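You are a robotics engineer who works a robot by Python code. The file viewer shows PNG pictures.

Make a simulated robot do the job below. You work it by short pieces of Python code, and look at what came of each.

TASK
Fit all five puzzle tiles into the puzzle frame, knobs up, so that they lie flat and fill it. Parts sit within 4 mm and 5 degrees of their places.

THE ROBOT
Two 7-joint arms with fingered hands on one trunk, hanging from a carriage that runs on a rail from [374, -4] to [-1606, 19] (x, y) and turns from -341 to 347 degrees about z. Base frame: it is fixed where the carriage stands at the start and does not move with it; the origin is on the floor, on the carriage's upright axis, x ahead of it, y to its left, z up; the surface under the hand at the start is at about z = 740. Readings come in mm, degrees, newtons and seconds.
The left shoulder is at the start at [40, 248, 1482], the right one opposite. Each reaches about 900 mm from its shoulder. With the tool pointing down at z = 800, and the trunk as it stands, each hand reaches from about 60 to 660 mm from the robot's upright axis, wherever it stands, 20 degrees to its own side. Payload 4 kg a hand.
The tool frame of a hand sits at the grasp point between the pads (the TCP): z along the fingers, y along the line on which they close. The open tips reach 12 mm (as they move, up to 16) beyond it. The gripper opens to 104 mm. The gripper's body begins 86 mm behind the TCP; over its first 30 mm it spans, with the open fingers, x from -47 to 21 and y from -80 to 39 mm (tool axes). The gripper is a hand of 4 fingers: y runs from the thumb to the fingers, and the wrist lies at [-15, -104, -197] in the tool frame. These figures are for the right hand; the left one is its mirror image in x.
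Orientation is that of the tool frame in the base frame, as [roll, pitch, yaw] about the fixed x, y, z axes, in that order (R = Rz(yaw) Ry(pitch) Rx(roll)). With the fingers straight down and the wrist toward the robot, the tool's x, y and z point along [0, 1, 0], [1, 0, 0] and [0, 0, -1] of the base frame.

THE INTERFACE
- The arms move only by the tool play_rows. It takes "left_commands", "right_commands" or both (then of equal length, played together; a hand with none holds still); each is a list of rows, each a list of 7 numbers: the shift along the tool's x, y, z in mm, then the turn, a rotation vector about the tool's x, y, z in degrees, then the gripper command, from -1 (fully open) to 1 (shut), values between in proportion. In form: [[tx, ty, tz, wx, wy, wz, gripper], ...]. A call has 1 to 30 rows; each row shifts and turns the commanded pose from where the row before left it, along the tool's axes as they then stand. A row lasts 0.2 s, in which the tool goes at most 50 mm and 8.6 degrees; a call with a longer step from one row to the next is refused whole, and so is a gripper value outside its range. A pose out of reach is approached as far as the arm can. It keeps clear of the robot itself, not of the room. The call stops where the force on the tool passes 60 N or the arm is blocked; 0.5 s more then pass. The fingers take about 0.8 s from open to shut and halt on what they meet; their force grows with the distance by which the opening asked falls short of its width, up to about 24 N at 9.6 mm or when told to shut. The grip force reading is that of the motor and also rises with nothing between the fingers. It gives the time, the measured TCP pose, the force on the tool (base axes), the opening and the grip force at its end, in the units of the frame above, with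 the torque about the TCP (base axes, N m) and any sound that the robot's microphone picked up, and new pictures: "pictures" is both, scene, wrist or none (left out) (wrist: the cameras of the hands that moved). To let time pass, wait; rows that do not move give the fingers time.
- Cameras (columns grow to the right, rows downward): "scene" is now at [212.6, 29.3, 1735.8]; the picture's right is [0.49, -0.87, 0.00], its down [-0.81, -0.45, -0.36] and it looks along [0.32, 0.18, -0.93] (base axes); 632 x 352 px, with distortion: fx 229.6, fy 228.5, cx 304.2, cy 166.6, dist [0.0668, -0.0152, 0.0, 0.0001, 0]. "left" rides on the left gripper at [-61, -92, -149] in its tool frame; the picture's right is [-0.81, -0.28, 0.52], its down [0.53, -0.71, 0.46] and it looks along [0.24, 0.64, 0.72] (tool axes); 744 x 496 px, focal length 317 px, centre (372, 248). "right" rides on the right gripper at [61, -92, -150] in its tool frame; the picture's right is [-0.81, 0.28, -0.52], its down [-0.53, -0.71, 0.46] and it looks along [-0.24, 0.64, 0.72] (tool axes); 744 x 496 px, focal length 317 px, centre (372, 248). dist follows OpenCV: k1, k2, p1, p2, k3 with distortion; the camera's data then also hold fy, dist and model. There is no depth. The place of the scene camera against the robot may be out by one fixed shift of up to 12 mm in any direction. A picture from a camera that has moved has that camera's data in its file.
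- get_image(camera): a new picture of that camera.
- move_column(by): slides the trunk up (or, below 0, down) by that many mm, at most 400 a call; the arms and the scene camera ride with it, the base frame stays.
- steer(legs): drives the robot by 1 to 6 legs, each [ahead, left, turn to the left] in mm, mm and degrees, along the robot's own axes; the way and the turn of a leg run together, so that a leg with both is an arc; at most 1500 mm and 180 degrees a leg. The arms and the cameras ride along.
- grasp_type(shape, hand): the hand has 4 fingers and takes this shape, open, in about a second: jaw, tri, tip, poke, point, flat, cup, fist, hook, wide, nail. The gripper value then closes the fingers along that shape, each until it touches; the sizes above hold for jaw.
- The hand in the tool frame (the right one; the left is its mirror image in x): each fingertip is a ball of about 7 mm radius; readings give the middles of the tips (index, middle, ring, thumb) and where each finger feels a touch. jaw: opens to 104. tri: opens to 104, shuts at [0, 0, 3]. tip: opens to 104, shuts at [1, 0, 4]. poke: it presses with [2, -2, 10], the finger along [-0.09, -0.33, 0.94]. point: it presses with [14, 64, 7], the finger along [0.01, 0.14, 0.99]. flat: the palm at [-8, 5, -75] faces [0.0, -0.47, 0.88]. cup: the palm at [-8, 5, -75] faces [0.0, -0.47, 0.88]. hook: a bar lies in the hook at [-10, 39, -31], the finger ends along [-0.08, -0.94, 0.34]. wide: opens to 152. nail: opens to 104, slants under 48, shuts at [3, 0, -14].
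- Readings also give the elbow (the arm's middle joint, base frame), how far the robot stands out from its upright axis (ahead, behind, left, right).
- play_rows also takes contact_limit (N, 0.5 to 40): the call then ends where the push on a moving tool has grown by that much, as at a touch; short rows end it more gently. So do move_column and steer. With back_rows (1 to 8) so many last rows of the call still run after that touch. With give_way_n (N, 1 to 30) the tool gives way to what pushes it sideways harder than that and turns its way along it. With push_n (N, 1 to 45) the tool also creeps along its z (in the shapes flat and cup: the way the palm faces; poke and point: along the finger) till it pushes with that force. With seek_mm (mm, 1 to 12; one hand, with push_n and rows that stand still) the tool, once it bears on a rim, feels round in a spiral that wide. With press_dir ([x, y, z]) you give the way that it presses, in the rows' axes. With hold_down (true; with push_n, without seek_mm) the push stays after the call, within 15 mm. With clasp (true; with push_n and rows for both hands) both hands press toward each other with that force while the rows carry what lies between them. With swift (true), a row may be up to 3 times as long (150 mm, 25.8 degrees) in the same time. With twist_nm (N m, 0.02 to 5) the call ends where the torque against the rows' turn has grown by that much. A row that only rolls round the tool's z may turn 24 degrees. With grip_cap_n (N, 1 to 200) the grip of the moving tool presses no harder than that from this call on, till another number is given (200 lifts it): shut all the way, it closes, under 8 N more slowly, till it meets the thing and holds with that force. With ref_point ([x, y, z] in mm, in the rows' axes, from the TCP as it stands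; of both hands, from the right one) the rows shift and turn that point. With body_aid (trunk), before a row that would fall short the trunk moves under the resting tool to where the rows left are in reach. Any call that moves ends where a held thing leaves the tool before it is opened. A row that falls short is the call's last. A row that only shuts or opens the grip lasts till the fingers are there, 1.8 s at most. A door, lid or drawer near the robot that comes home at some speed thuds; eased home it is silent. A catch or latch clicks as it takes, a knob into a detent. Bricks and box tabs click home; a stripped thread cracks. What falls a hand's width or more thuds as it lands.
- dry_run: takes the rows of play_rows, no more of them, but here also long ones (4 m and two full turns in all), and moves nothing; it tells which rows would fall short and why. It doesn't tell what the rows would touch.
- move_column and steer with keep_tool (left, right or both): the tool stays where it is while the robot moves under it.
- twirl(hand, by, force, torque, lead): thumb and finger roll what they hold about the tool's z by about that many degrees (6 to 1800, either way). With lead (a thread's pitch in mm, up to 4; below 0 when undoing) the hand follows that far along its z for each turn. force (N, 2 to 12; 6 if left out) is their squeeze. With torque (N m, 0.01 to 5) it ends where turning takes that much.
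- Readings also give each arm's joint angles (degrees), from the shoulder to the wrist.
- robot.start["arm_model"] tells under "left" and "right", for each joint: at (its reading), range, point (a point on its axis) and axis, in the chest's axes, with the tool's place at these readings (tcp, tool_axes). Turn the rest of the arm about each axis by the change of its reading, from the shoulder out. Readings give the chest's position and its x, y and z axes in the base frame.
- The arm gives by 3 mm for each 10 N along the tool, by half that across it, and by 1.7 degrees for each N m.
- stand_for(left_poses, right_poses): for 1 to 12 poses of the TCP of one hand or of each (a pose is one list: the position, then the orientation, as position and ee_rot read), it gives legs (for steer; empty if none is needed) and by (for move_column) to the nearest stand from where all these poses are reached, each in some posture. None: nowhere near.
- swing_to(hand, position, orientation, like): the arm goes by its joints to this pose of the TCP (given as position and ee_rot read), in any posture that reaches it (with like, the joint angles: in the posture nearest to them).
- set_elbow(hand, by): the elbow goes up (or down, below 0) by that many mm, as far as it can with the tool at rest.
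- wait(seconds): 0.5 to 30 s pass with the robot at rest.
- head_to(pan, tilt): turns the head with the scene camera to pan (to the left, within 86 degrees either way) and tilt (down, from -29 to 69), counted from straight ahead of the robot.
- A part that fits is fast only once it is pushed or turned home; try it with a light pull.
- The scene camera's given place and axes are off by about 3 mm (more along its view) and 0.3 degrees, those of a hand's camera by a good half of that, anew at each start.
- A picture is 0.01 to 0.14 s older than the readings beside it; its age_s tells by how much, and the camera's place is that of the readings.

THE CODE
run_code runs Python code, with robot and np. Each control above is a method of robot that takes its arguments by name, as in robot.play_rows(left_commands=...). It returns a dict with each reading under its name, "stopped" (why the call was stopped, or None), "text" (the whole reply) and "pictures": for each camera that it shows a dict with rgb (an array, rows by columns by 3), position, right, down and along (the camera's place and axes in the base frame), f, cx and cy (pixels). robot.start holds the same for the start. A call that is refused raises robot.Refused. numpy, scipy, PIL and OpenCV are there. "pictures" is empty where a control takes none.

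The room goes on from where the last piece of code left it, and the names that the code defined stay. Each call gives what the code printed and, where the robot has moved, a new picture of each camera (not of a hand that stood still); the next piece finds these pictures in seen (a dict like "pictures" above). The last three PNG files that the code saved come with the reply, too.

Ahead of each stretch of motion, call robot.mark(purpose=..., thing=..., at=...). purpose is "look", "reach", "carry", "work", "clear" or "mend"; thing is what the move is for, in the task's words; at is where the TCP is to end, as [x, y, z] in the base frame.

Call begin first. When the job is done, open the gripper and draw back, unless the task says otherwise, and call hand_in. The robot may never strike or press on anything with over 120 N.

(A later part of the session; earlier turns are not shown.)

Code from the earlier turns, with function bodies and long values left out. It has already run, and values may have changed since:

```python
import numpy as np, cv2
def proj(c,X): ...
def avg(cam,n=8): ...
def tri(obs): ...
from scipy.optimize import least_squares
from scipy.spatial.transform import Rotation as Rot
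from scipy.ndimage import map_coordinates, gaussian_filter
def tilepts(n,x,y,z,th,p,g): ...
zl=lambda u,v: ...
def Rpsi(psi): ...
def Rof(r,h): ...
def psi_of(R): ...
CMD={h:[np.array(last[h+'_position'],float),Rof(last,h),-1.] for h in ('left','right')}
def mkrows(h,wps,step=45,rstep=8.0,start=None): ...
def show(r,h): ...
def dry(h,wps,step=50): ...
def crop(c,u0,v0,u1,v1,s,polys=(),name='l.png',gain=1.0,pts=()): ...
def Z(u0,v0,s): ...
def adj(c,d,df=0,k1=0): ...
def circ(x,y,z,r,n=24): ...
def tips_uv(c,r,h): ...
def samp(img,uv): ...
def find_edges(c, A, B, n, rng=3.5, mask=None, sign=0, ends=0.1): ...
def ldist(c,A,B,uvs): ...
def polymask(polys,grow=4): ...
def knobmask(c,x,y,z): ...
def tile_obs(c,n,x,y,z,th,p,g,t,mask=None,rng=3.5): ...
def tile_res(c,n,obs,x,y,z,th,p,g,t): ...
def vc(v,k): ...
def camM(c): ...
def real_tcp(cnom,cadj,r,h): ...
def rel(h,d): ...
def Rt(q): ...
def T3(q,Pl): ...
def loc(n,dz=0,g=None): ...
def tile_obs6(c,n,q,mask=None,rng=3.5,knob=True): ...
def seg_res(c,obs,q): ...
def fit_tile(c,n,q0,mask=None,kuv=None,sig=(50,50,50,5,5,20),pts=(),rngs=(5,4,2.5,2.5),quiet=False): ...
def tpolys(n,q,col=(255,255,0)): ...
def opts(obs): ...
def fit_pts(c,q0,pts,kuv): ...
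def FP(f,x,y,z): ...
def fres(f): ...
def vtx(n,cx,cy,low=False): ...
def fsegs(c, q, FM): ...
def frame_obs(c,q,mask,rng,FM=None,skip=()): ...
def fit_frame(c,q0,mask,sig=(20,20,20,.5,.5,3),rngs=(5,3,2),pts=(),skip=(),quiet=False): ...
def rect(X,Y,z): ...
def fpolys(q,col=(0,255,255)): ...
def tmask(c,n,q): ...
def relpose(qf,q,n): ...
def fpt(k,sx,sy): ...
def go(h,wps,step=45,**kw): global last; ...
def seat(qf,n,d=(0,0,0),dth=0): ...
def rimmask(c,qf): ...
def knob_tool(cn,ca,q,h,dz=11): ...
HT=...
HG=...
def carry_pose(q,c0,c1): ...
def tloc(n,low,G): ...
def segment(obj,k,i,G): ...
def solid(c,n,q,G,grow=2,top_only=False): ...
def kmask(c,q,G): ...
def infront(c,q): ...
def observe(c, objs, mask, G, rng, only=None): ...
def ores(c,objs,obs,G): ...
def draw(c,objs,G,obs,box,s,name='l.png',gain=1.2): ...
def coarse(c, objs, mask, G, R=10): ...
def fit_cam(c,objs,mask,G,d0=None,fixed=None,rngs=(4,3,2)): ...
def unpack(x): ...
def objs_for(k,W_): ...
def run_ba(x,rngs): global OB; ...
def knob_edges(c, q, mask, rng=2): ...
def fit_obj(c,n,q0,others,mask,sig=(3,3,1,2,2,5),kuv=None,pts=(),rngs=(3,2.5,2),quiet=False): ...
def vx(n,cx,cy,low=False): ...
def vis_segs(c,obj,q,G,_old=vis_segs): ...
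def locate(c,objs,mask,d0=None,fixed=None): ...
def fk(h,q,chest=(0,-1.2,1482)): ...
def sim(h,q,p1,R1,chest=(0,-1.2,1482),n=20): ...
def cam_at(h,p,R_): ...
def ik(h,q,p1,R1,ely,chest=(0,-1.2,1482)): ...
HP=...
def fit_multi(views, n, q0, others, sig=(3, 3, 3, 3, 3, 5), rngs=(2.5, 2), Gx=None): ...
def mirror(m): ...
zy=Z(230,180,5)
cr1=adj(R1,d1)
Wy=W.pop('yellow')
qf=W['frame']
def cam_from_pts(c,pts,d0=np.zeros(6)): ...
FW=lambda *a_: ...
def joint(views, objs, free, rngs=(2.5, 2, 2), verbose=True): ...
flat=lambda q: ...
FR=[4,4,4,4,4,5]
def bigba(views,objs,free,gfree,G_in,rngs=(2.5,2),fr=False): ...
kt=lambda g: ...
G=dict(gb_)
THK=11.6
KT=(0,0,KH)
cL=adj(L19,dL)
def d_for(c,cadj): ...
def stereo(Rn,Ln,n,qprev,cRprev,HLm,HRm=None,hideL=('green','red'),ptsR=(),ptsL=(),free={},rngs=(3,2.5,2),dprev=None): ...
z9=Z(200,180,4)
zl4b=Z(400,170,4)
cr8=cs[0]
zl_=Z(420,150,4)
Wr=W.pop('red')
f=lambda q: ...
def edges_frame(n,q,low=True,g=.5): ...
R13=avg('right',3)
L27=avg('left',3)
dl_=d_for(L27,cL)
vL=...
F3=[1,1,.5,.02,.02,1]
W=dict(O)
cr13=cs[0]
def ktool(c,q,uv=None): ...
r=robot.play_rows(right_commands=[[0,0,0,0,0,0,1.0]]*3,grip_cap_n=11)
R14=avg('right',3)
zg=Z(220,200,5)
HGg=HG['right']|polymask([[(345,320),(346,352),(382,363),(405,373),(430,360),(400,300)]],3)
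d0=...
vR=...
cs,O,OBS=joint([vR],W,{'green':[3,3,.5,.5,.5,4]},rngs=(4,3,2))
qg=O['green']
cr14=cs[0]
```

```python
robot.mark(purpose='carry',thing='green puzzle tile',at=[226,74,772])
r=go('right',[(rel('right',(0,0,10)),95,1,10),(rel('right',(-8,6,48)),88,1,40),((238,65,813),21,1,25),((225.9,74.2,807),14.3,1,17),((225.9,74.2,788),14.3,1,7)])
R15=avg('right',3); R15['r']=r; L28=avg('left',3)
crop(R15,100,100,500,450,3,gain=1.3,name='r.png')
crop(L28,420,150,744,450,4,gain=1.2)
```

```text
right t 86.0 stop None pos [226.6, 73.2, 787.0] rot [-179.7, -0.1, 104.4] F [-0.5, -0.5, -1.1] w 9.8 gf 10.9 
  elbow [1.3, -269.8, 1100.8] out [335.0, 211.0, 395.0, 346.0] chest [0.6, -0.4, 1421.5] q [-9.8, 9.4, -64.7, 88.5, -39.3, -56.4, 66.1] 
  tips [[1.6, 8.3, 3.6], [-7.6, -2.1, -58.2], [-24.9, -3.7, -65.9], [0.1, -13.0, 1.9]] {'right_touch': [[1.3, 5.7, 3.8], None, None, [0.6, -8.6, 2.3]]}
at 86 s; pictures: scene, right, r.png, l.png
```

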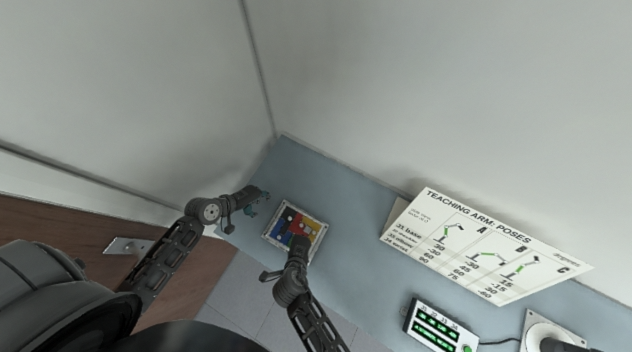

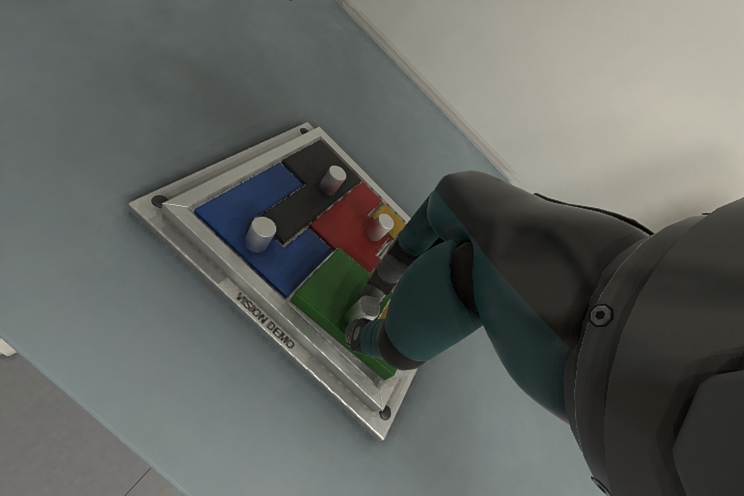

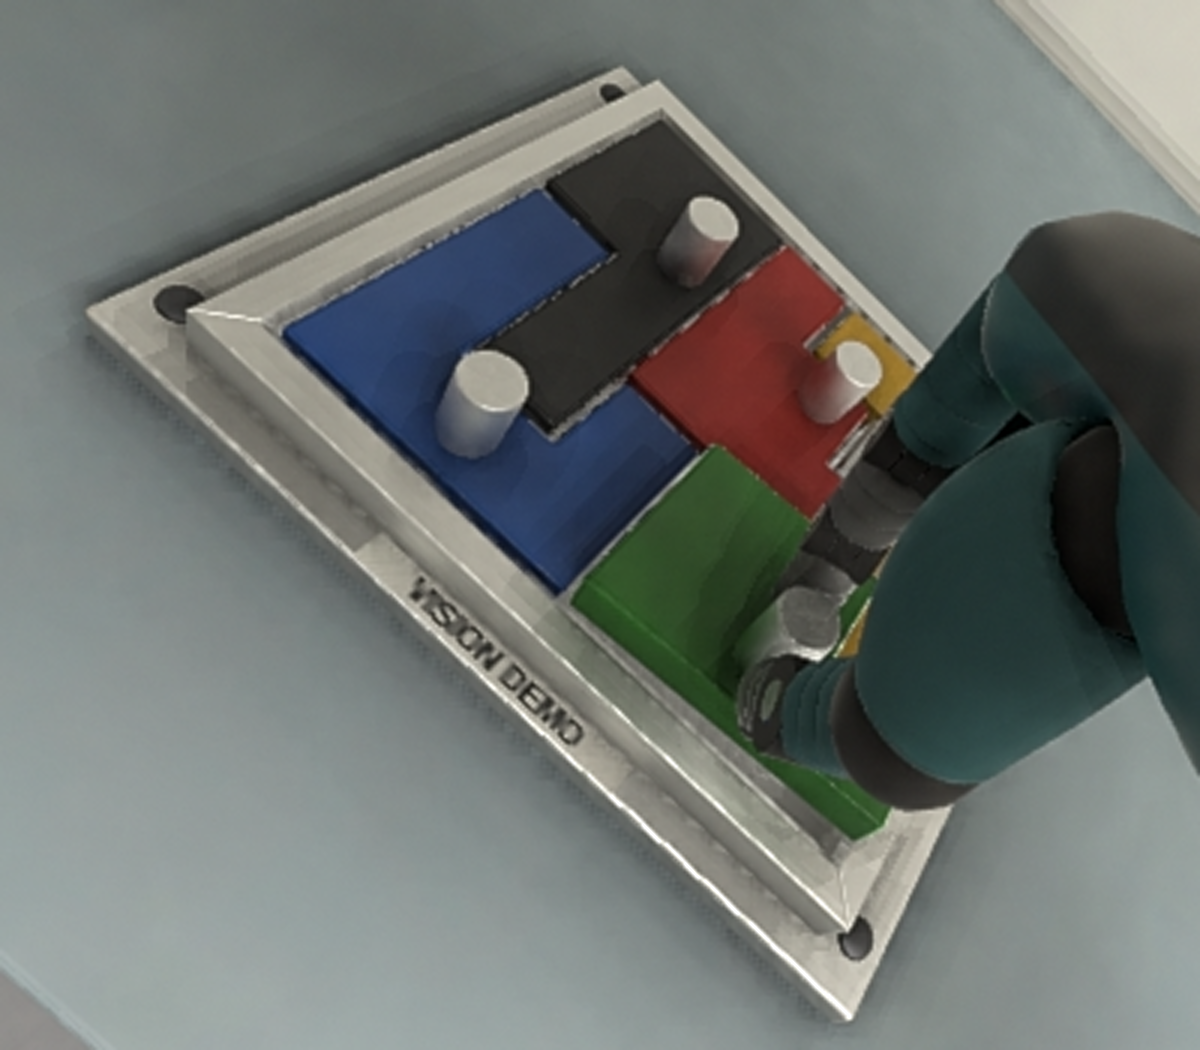

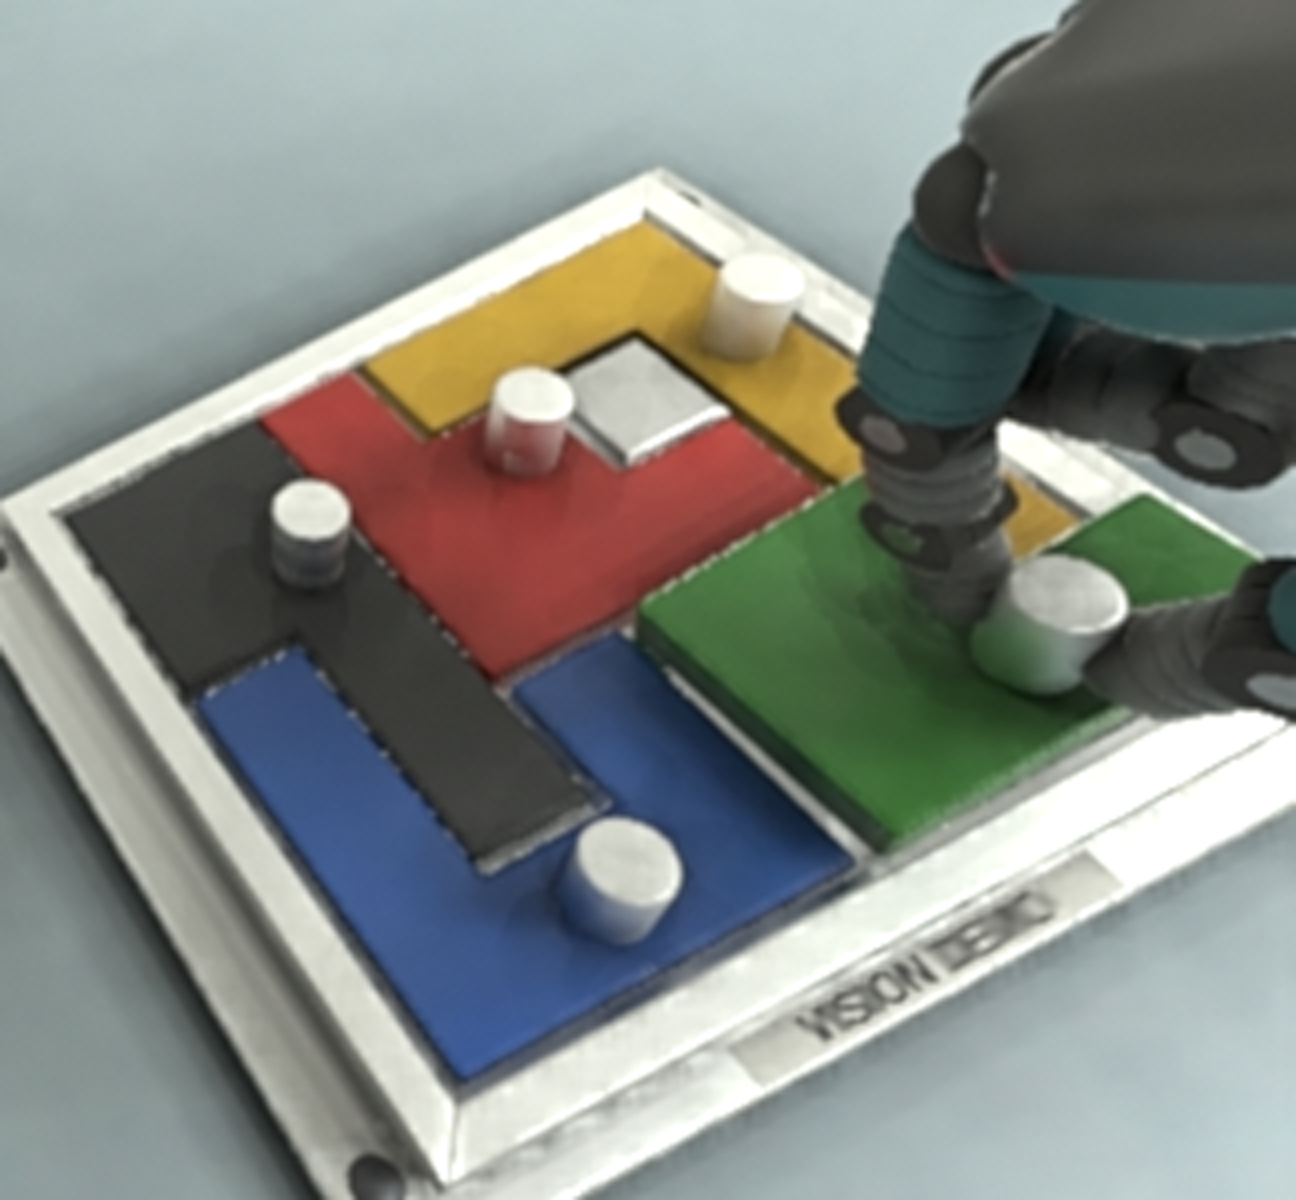

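```python
zr=Z(100,100,3)
Wg=W.pop('green')
HL7=HP|polymask([[zl_(*p) for p in [(1070,0),(1070,-600),(1296,-600),(1296,490),(1190,490),(1000,430),(1018,500),(1005,610),(965,645),(900,590),(860,520),(835,410),(915,190)]],[zl_(*p) for p in [(1296,560),(1250,565),(1230,600),(1130,610),(1085,680),(1140,715),(1296,725)]]],3)
d0=cam_from_pts(R15,[(FW(-G['px'],-G['py'],0),zr(848,1022)),(FW(-G['px'],G['py'],0),zr(84,311)),(FW(G['px'],G['py'],0),zr(623,66)),(T3(W['blue'],KT),zr(492,380)),(T3(W['black'],KT),zr(715,218))],np.array([0,-3,-1,0,0,0.]))
pR=[('green',vx('green',1.5,1.5),zr(717,443),.7),('green',vx('green',-.5,1.5,1),zr(570,603),.7),('green',vx('green',-.5,-1.5,1),zr(854,840),.7),('green',KT,zr(809,618),.4),('blue',KT,zr(492,380),.3),('black',KT,zr(715,218),.3),('red',KT,zr(860,364),.3)]
pL=[('green',vx('green',1.5,1.5),zl_(640,603),.7),('green',vx('green',.5,-1.5),zl_(1141,492),.7),('green',vx('green',-.5,1.5,1),zl_(882,858),.7),('green',KT,zl_(1076,596),.3),('yellow',KT,zl4b(843,198),.3),('red',KT,zl4b(614,315),.3),('black',KT,zl4b(391,431),.3),('blue',KT,zl4b(711,785),.3)]
dl_=d_for(L28,cs_L:=adj(L27,vL['dfit']))
f=lambda q:np.concatenate([proj(adj(R15,d0),T3(q,P_))-uv for n,P_,uv,_ in pR if n=='green']+[proj(adj(L28,dl_),T3(q,P_))-uv for n,P_,uv,_ in pL if n=='green'])
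qg0=least_squares(f,seat(qf,'green',(0,0,17))).x; print(np.round(f(qg0),1)); relpose(qf,qg0,'green')
vR=dict(c=R15,d=d0,mask=HGg,pts=pR,dm=np.array([0,-3,-1,-.1,0,.15]))
vL=dict(c=L28,d=dl_,mask=HL7,pts=pL,dm=dl_,sd=[1,1,1.5,.15,.15,.15])
F4=[.7,.7,.5,.02,.02,.7]
cs,O,OBS=joint([vR,vL],{**W,'green':qg0},{'green':FR,'blue':F4,'red':F4,'black':F4,'yellow':F4},rngs=(2,2))
print('green bottom',np.round(edges_frame('green',O['green']),1).tolist())
for n in ('blue','red','yellow'): print(n,np.round(edges_frame(n,O[n],False)[:,:2],1).tolist())
draw(cs[0],O,G,OBS[0],(120,110,440,450),4,name='r.png',gain=1.5)
draw(cs[1],O,G,OBS[1],(420,170,744,450),4,gain=1.1)
```

```text
pts [-1.65 -2.29 -4.02  0.03 -0.41  0.41] [ 0.2 -0.2 -0.1 -0.3 -0.2 -0.2 -0.5 -0.   0.5  0.8]
[-0.2 -0.7 -0.5 -0.1 -0.5  0.3 -0.6  1.2 -0.2  0.   0.6 -1.   0.6 -0.3 -1.  -0.8]
green off target (frame axes) [-0.34 -0.19 14.48] yaw,tiltx,tilty [ 1.2  -4.53  2.4 ]
cam [-3.42 -2.47 -3.89  0.03 -0.02  0.36] med 0.14 [('blacktop1', 0.7), ('redtop4', 0.7), ('redtop5', 1.1), ('greentop4', 0.6)] [[-0.8, -2.1], [-1.5, -1.1], [-1.0, -0.2], [-0.6, 0.6], [0.2, -0.4], [0.9, -1.0], [-0.1, -1.9]]
cam [-1.4   1.61  4.26  0.1   0.34 -0.31] med 0.22 [('bluetop1', 1.6), ('bluetop5', 0.6), ('redtop1', 0.6), ('redtop4', 0.7), ('redtop5', -1.1), ('greentop3', 1.3), ('greenlow5', 0.7)] [[-0.6, 0.4], [0.6, -0.4], [0.5, 0.7], [-0.5, -0.2], [0.0, -0.0], [0.1, -1.2], [1.0, -2.5], [-0.1, -1.4]]
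green off target (frame axes) [-0.88  0.92 15.32] yaw,tiltx,tilty [ 1.32 -4.17  2.21]
blue off target (frame axes) [-0.63 -0.17  1.14] yaw,tiltx,tilty [ 0.37  0.01 -0.02]
red off target (frame axes) [0.04 1.83 2.3 ] yaw,tiltx,tilty [ 0.19  0.   -0.  ]
black off target (frame axes) [0.04 0.11 2.91] yaw,tiltx,tilty [ 0.37 -0.    0.01]
yellow off target (frame axes) [ 0.17 -0.31  0.28] yaw,tiltx,tilty [ 0.4   0.5  -0.11]
green bottom [[-64.8, -77.6, 18.9], [-39.8, -77.0, 17.9], [-40.5, -51.1, 16.1], [-14.5, -50.5, 15.0], [-15.8, 0.4, 11.3], [-66.8, -0.8, 13.4]]
blue [[-64.9, 0.3], [-13.9, 0.6], [-14.0, 25.6], [-40.1, 25.4], [-40.2, 52.4], [11.8, 52.8], [11.6, 77.8], [-65.4, 77.3]]
red [[-12.3, -49.8], [12.7, -49.7], [12.6, -23.7], [38.6, -23.6], [38.5, 2.4], [64.5, 2.5], [64.4, 27.5], [-12.6, 27.2]]
yellow [[-38.2, -78.3], [64.8, -77.6], [64.2, -0.5], [39.2, -0.7], [39.6, -52.7], [-38.4, -53.3]]
at 86 s; pictures: r.png, l.png
```

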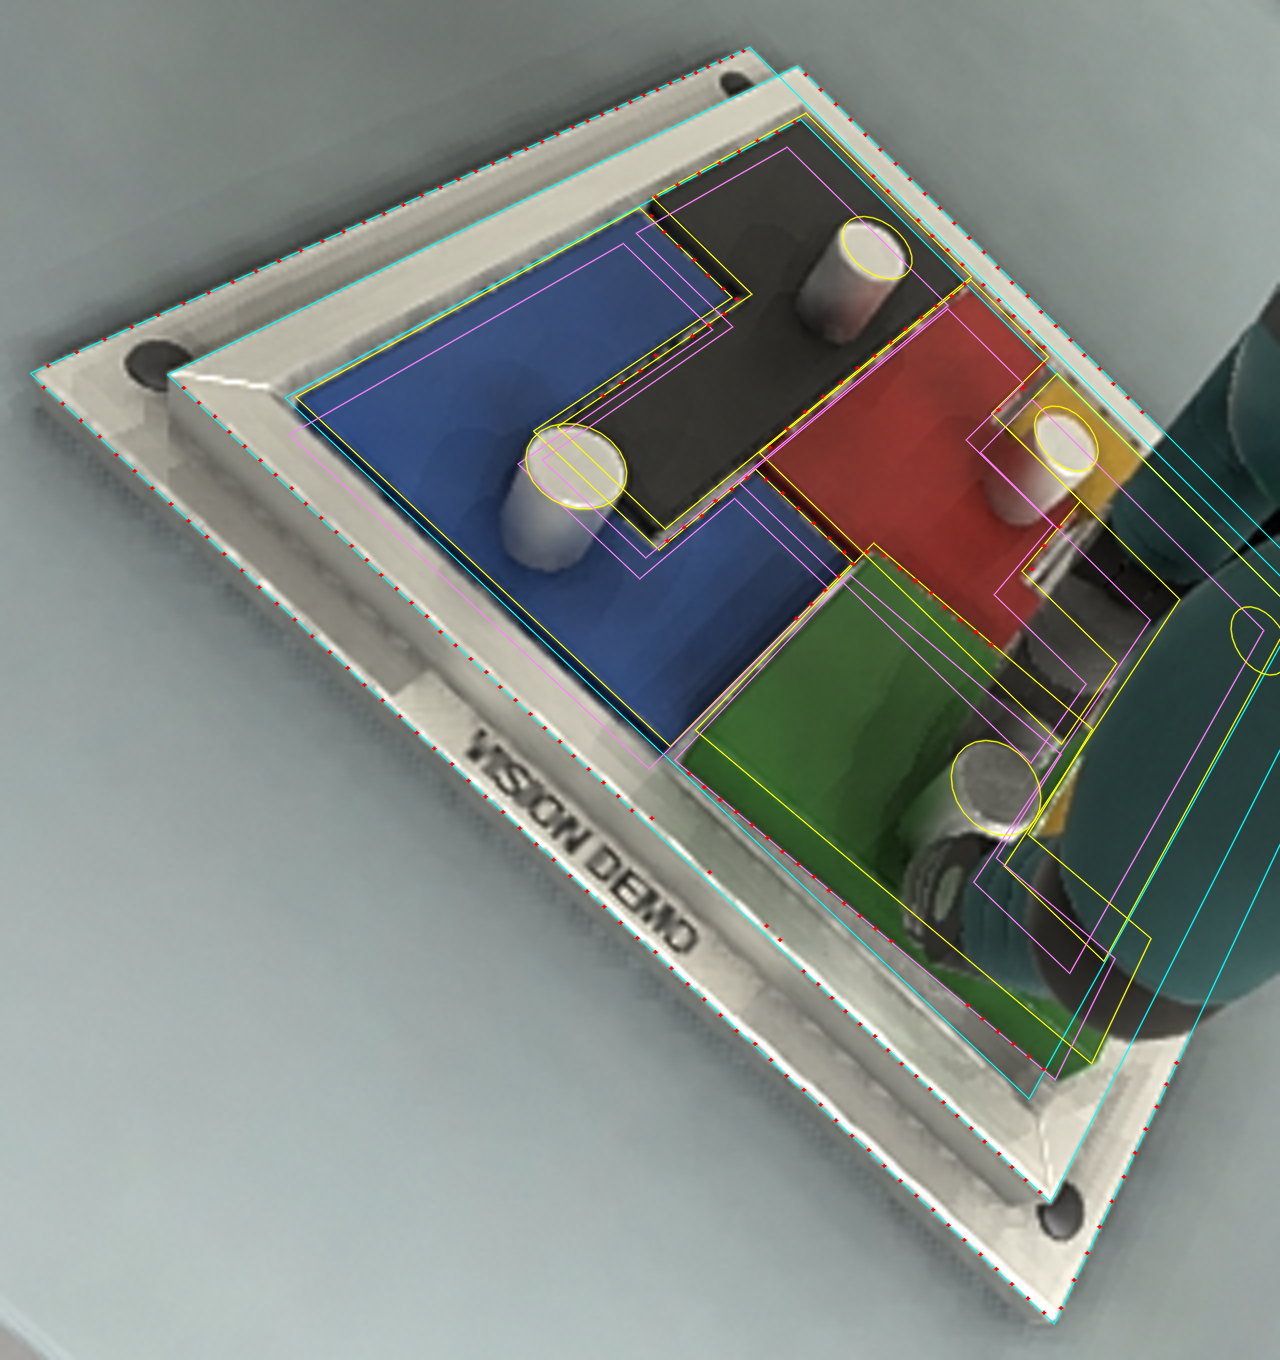

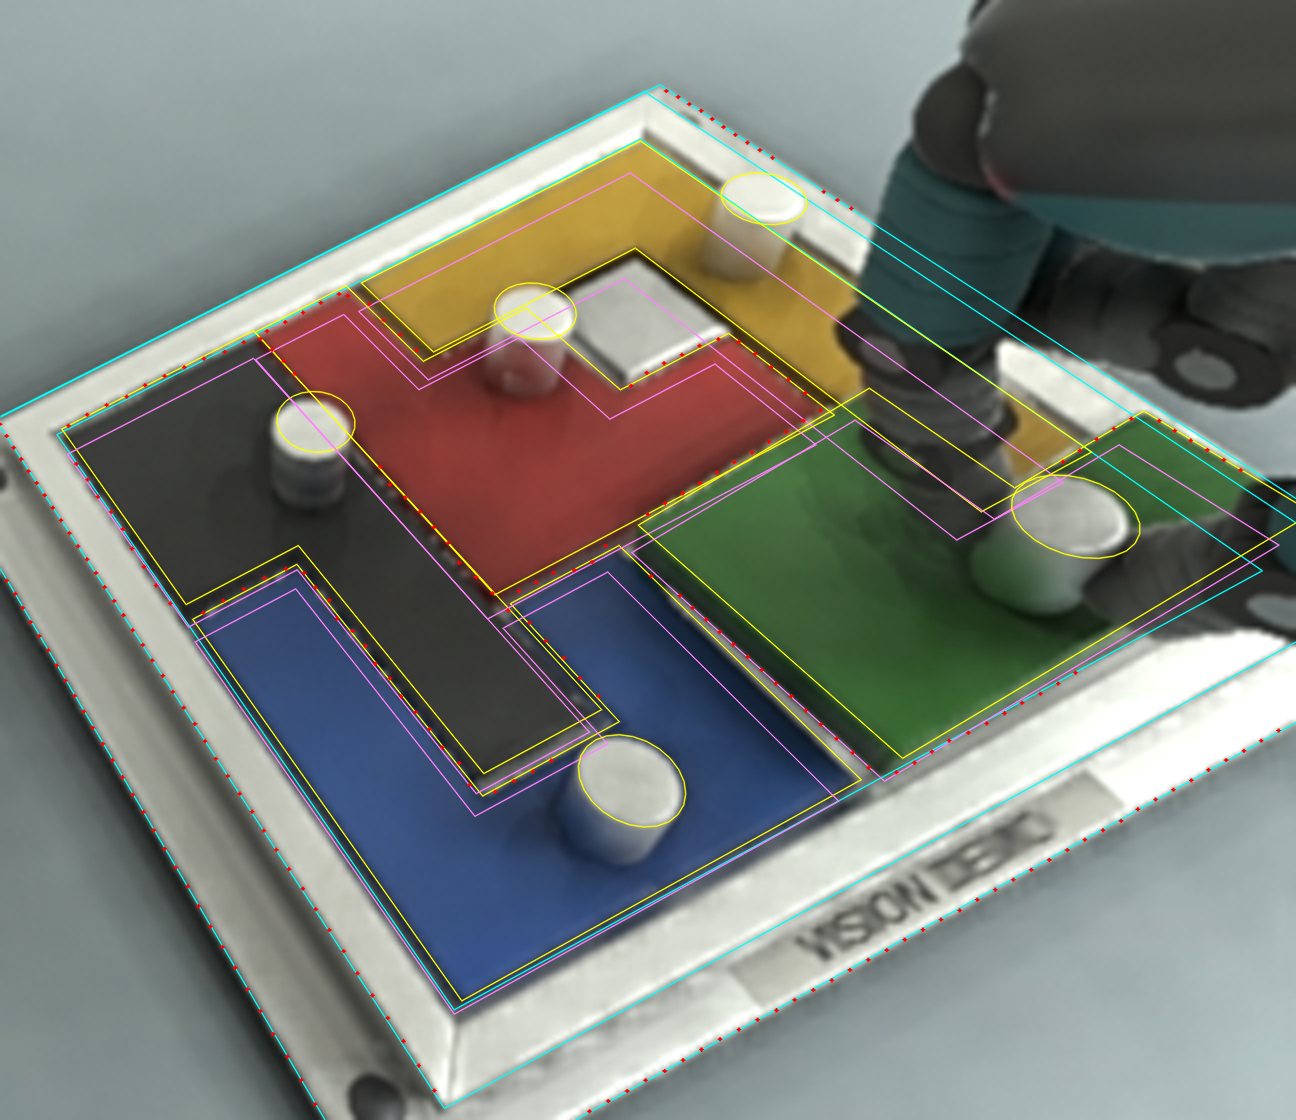

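```python
def joint2(views,n,q0,rngs=(1.75,1.75),sig=FR):
    # cameras from frame edges and knobs only; tile n from given edges and points
    for v_ in views:
        v_['skip']=[t+k+str(i) for t in ('blue','black','red','yellow') for k in ('top','low') for i in range(8)]+list(v_.get('skipx',[]))
    return joint(views,{**W,n:q0},{n:sig},rngs=rngs)
W['red']=seat(qf,'red',(0.5,1.0,0.3),.2); W['black']=seat(qf,'black',(0.5,.6,0.4),0); W['blue']=seat(qf,'blue',(-.4,-.3,0.2),.25); W['yellow']=seat(qf,'yellow',(.5,-.7,.2),.2)
vR=dict(c=R15,d=d0,mask=HGg,pts=[p_ if p_[0]=='green' else p_[:3]+(1.,) for p_ in pR],dm=np.array([0,-3,-1,-.1,0,.15]))
vL=dict(c=L28,d=dl_,mask=HL7,pts=[p_ if p_[0]=='green' else p_[:3]+(1.,) for p_ in pL],dm=dl_,sd=[1,1,1.5,.15,.15,.15])
cs,O,OBS=joint2([vR,vL],'green',qg0)
print('green bottom',np.round(edges_frame('green',O['green']),1).tolist())
draw(cs[0],{k:O[k] for k in ('frame','green')},G,OBS[0],(260,230,430,410),7,name='r.png',gain=1.6)
draw(cs[1],{k:O[k] for k in ('frame','green')},G,OBS[1],(550,240,744,390),7,gain=1.3)
```

```text
cam [-5.11 -3.78 -4.36 -0.18  0.35  0.2 ] med 0.13 [('framein1', -0.6)] [[-0.5, -1.8], [-1.0, -0.7], [-0.9, -0.0], [-0.1, 1.3], [1.1, 1.2], [-0.2, 1.0], [-0.3, 0.5]]
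cam [-1.52  1.92  4.51  0.13  0.38 -0.35] med 0.13 [('greentop3', 1.2), ('greenlow5', 0.7)] [[-0.7, 0.4], [0.5, -0.4], [0.5, 0.8], [-0.4, -0.2], [-0.1, -0.4], [0.2, -0.6], [0.0, -1.1], [-0.4, -1.4]]
green off target (frame axes) [-0.93  1.18 15.52] yaw,tiltx,tilty [ 1.37 -4.17  2.07]
green bottom [[-64.8, -77.3, 19.1], [-39.8, -76.7, 18.2], [-40.5, -50.8, 16.3], [-14.5, -50.2, 15.3], [-15.9, 0.7, 11.6], [-66.9, -0.6, 13.6]]
at 86 s; pictures: r.png, l.png
```

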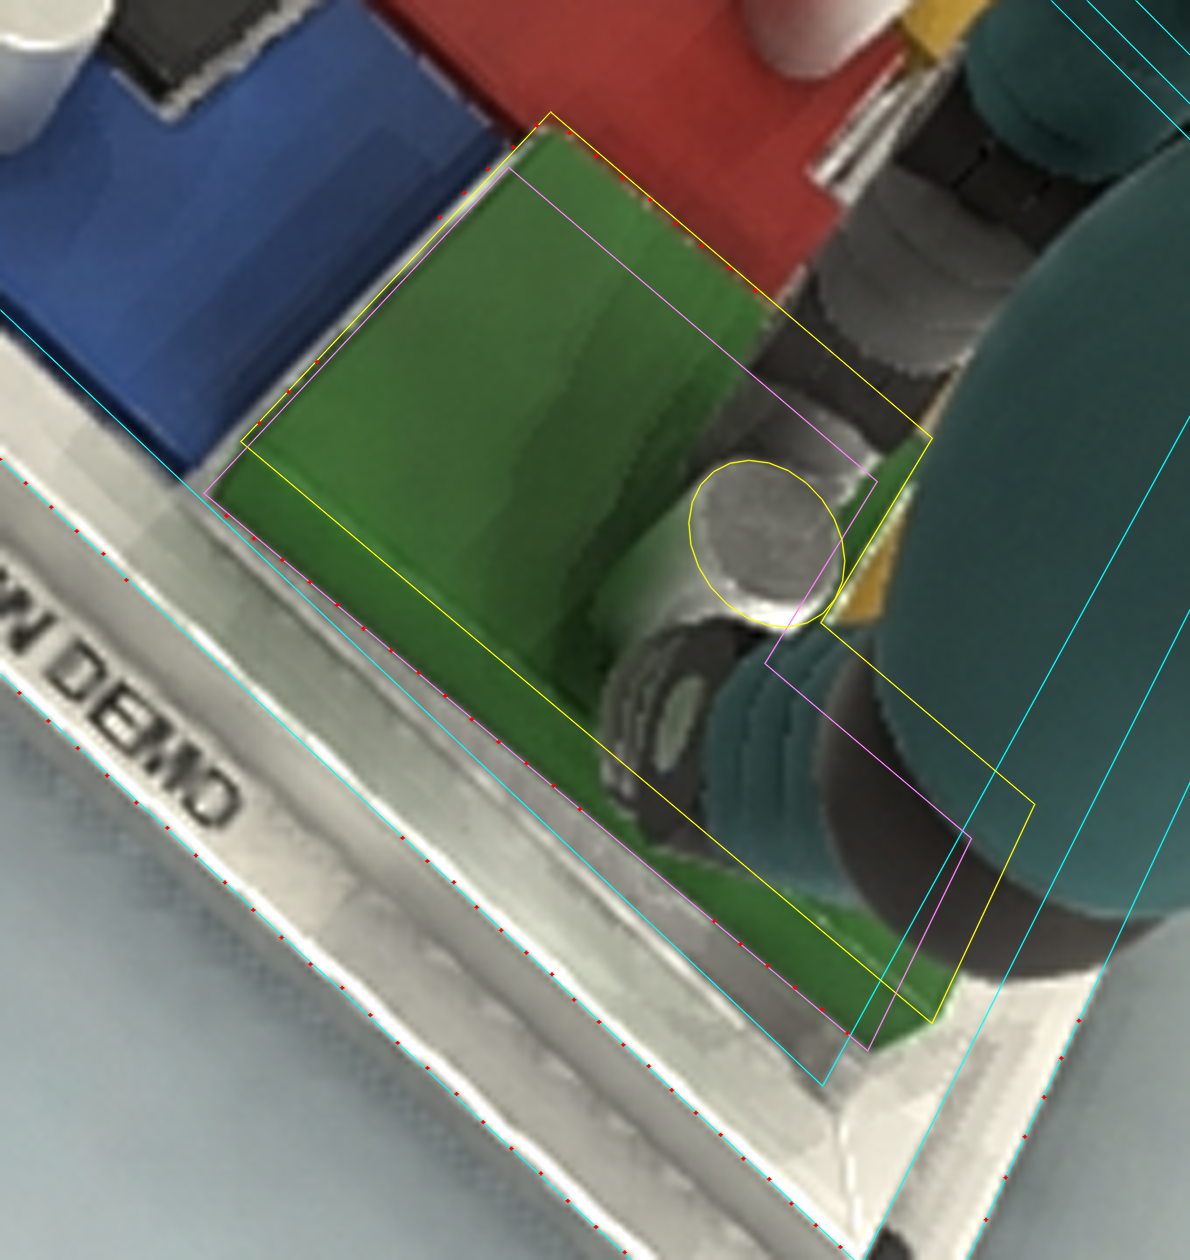

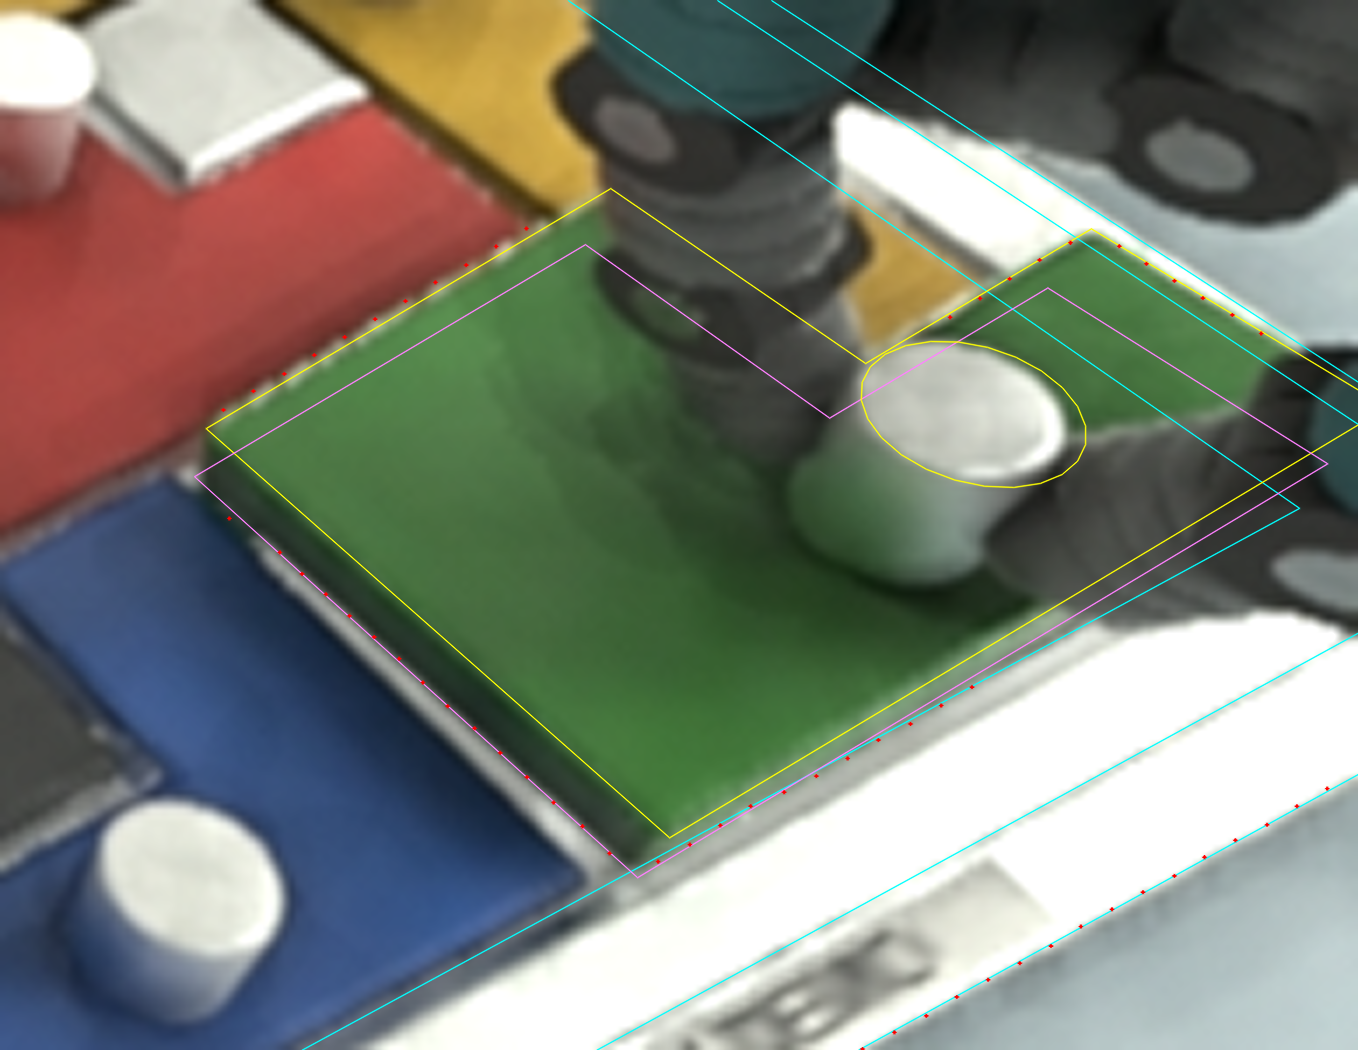

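```python
def green_obs(c,q,mask,rng=2.5):
    f_=c['rgbf']; gch=(f_[...,1]-np.maximum(f_[...,0],f_[...,2]))/(f_.sum(2)/3+25)
    gch=np.clip(gch,0,.2)*12
    c2=dict(c); c2['sm']=np.repeat(gaussian_filter(gch,.6)[...,None],3,2)
    return observe(c2,{'green':q},mask,G,rng)
def fit_green(cams,masks,q,pts):
    q0=q.copy()
    for it in range(3):
        ob=[green_obs(c,q,m) for c,m in zip(cams,masks)]
        f=lambda q:np.r_[np.concatenate([e for c,o_ in zip(cams,ob) for e in ores(c,{'green':q},o_,G)])/.7,np.concatenate([np.zeros(0)]+[(proj(c,T3(q,P_))-uv)/sd for c,pp in zip(cams,pts) for n,P_,uv,sd in pp if n=='green']),(q-q0)/FR]
        q=least_squares(f,q,loss='soft_l1').x
    for c,o_ in zip(cams,ob): print([(k[1]+str(k[2]),len(e),round(float(np.median(e)),1)) for k,e in zip(o_,ores(c,{'green':q},o_,G))])
    relpose(qf,q,'green'); print('green bottom',np.round(edges_frame('green',q),1).tolist()); return q,ob
qg,ob=fit_green(cs,[HGg,HL7],qg0,[pR,pL])
draw(cs[0],{'frame':qf,'green':qg},G,ob[0],(260,230,430,410),6,name='r.png',gain=1.6)
draw(cs[1],{'frame':qf,'green':qg},G,ob[1],(550,240,744,390),6,gain=1.3)
```

```text
[('top3', 8, -0.5), ('top4', 12, 0.3), ('low5', 20, -0.1)]
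[('top0', 6, -0.2), ('top1', 5, 0.2), ('top3', 11, -0.1), ('low4', 15, -0.5), ('low5', 13, -0.1)]
green off target (frame axes) [-0.76  0.82 15.15] yaw,tiltx,tilty [ 0.87 -4.76  3.44]
green bottom [[-65.2, -77.7, 19.4], [-40.2, -77.3, 17.9], [-40.7, -51.4, 15.8], [-14.8, -51.0, 14.2], [-15.8, -0.2, 10.0], [-66.7, -0.9, 13.1]]
at 86 s; pictures: r.png, l.png
```

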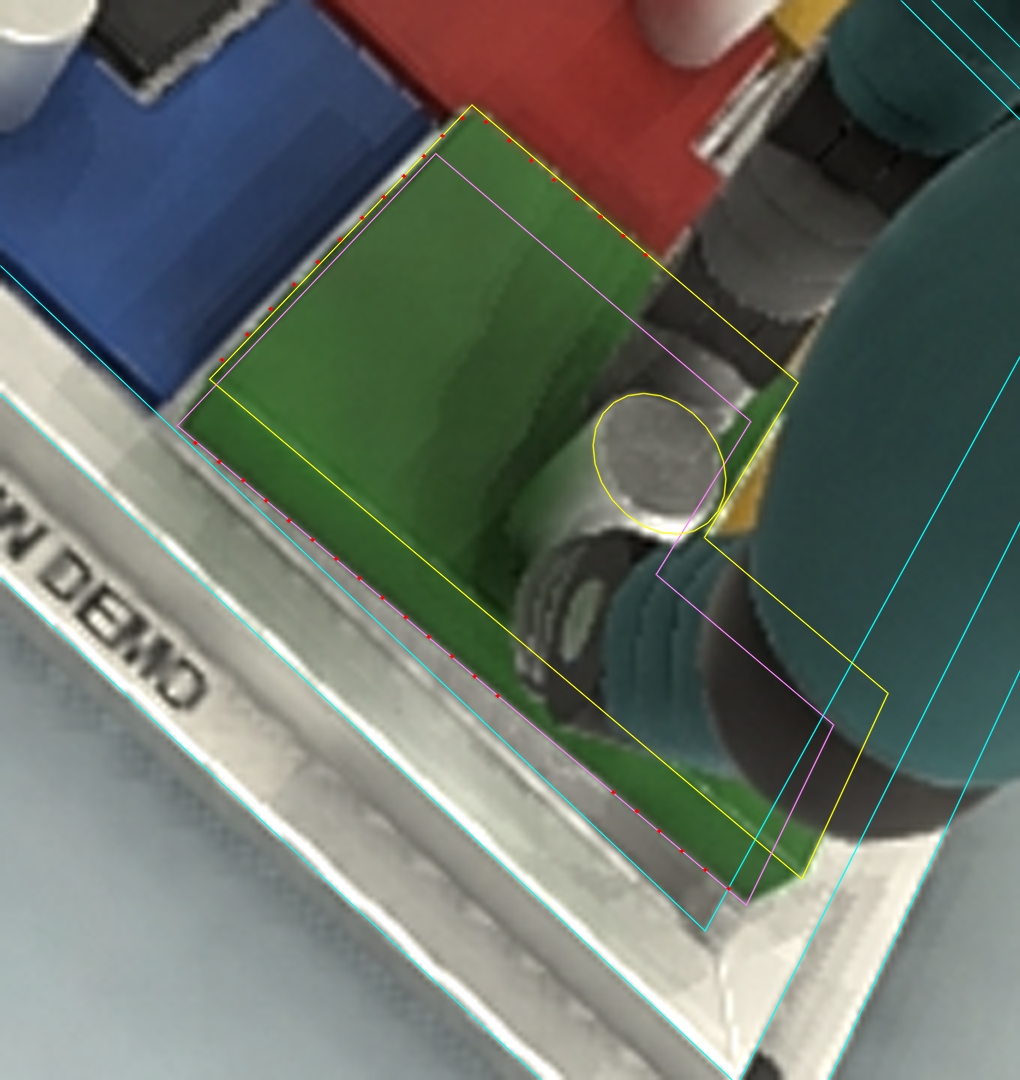

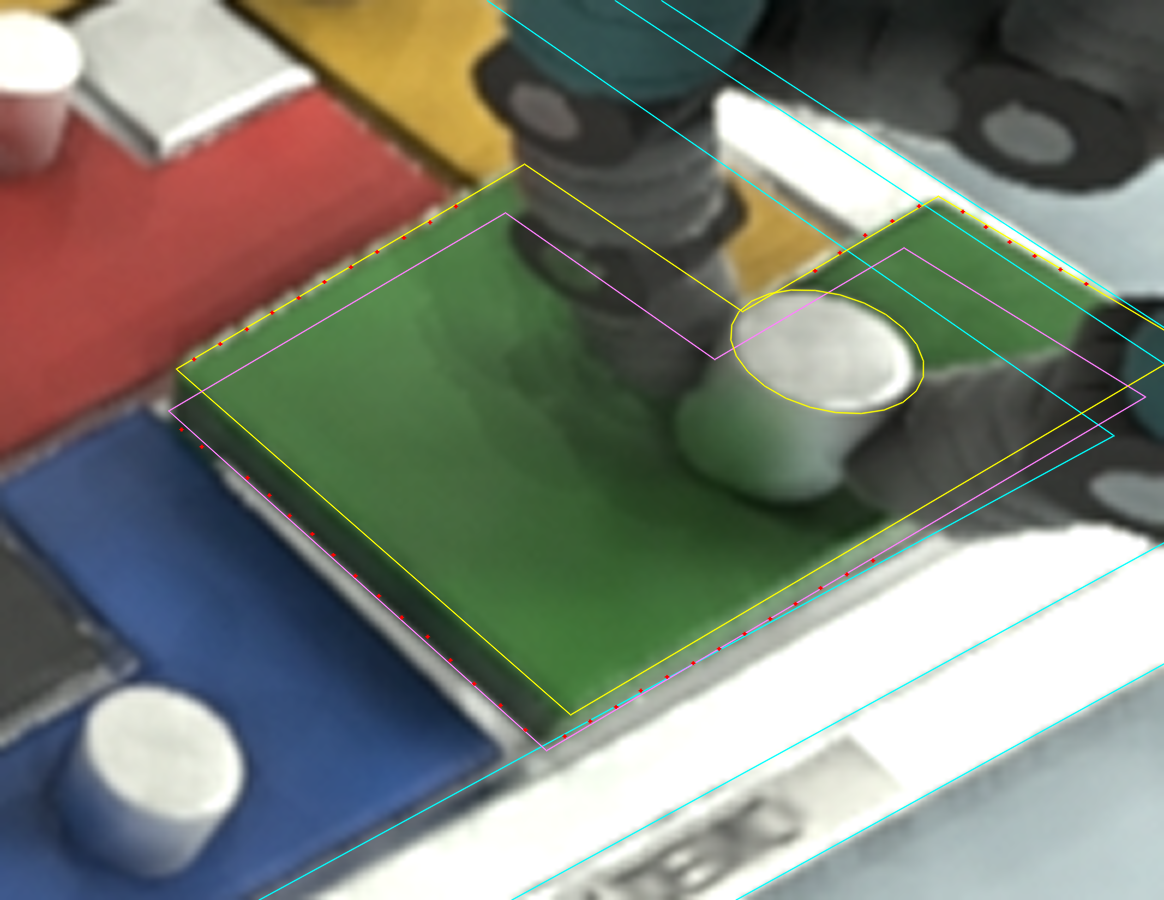

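```python
def servo(q,qt,cR):
    Rd=Rt(qt)@Rt(q).T
    tcp=cR['position']+camM(cR)@(np.array([[-.8095,.2752,-.5187],[-.5335,-.7135,.4543],[-.245,.6444,.7243]])@(np.array([-2.2,1.2,3])-[60.3,-91.7,-148.3]))
    new=qt[:3]+Rd@(tcp-q[:3]); print('tcp',np.round(tcp,1),'shift',np.round(new-tcp,2),'rot',np.round(np.degrees(Rot.from_matrix(Rd).as_rotvec()),2))
    return CMD['right'][0]+new-tcp,Rd@CMD['right'][1]
qm=qg.copy(); qm[3:]=[-4.6,3.0,qf[5]+1.0]
pt,Rn=servo(qm,seat(qf,'green',(0.25,0.1,13.8)),cs[0])
cRprev=cs[0]; dRprev=vR['dfit']; cLp=cs[1]
Rm=Rot.from_rotvec(Rot.from_matrix(Rn@CMD['right'][1].T).as_rotvec()/2).as_matrix()@CMD['right'][1]
r=go('right',[((CMD['right'][0]+pt)/2+[0,0,.7],Rm,1),(pt,Rn,1)],contact_limit=3)
R16=avg('right',3); R16['r']=r; L29=avg('left',3)
crop(R16,100,100,500,450,3,gain=1.3,name='r.png')
crop(L29,420,150,744,450,4,gain=1.2)
```

```text
tcp [224.4  78.9 787.8] shift [ 0.16 -2.04 -1.25] rot [ 4.57 -3.04 -1.  ]
right t 86.8 stop None pos [225.6, 71.9, 786.1] rot [176.1, -3.6, 103.6] F [0.9, 0.3, -2.0] w 9.8 gf 11.0 
  elbow [-13.0, -284.3, 1102.9] out [335.0, 211.0, 395.0, 359.0] chest [0.5, -0.5, 1421.5] q [-11.2, 11.4, -64.6, 88.9, -44.6, -51.4, 73.1] 
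  tips [[1.6, 8.3, 3.6], [-7.6, -2.1, -58.2], [-24.9, -3.7, -65.9], [0.1, -13.0, 1.9]] {'right_touch': [[0.2, 4.9, 4.4], None, None, [1.4, -9.1, 2.6]]}
at 87 s; pictures: scene, right, r.png, l.png
```

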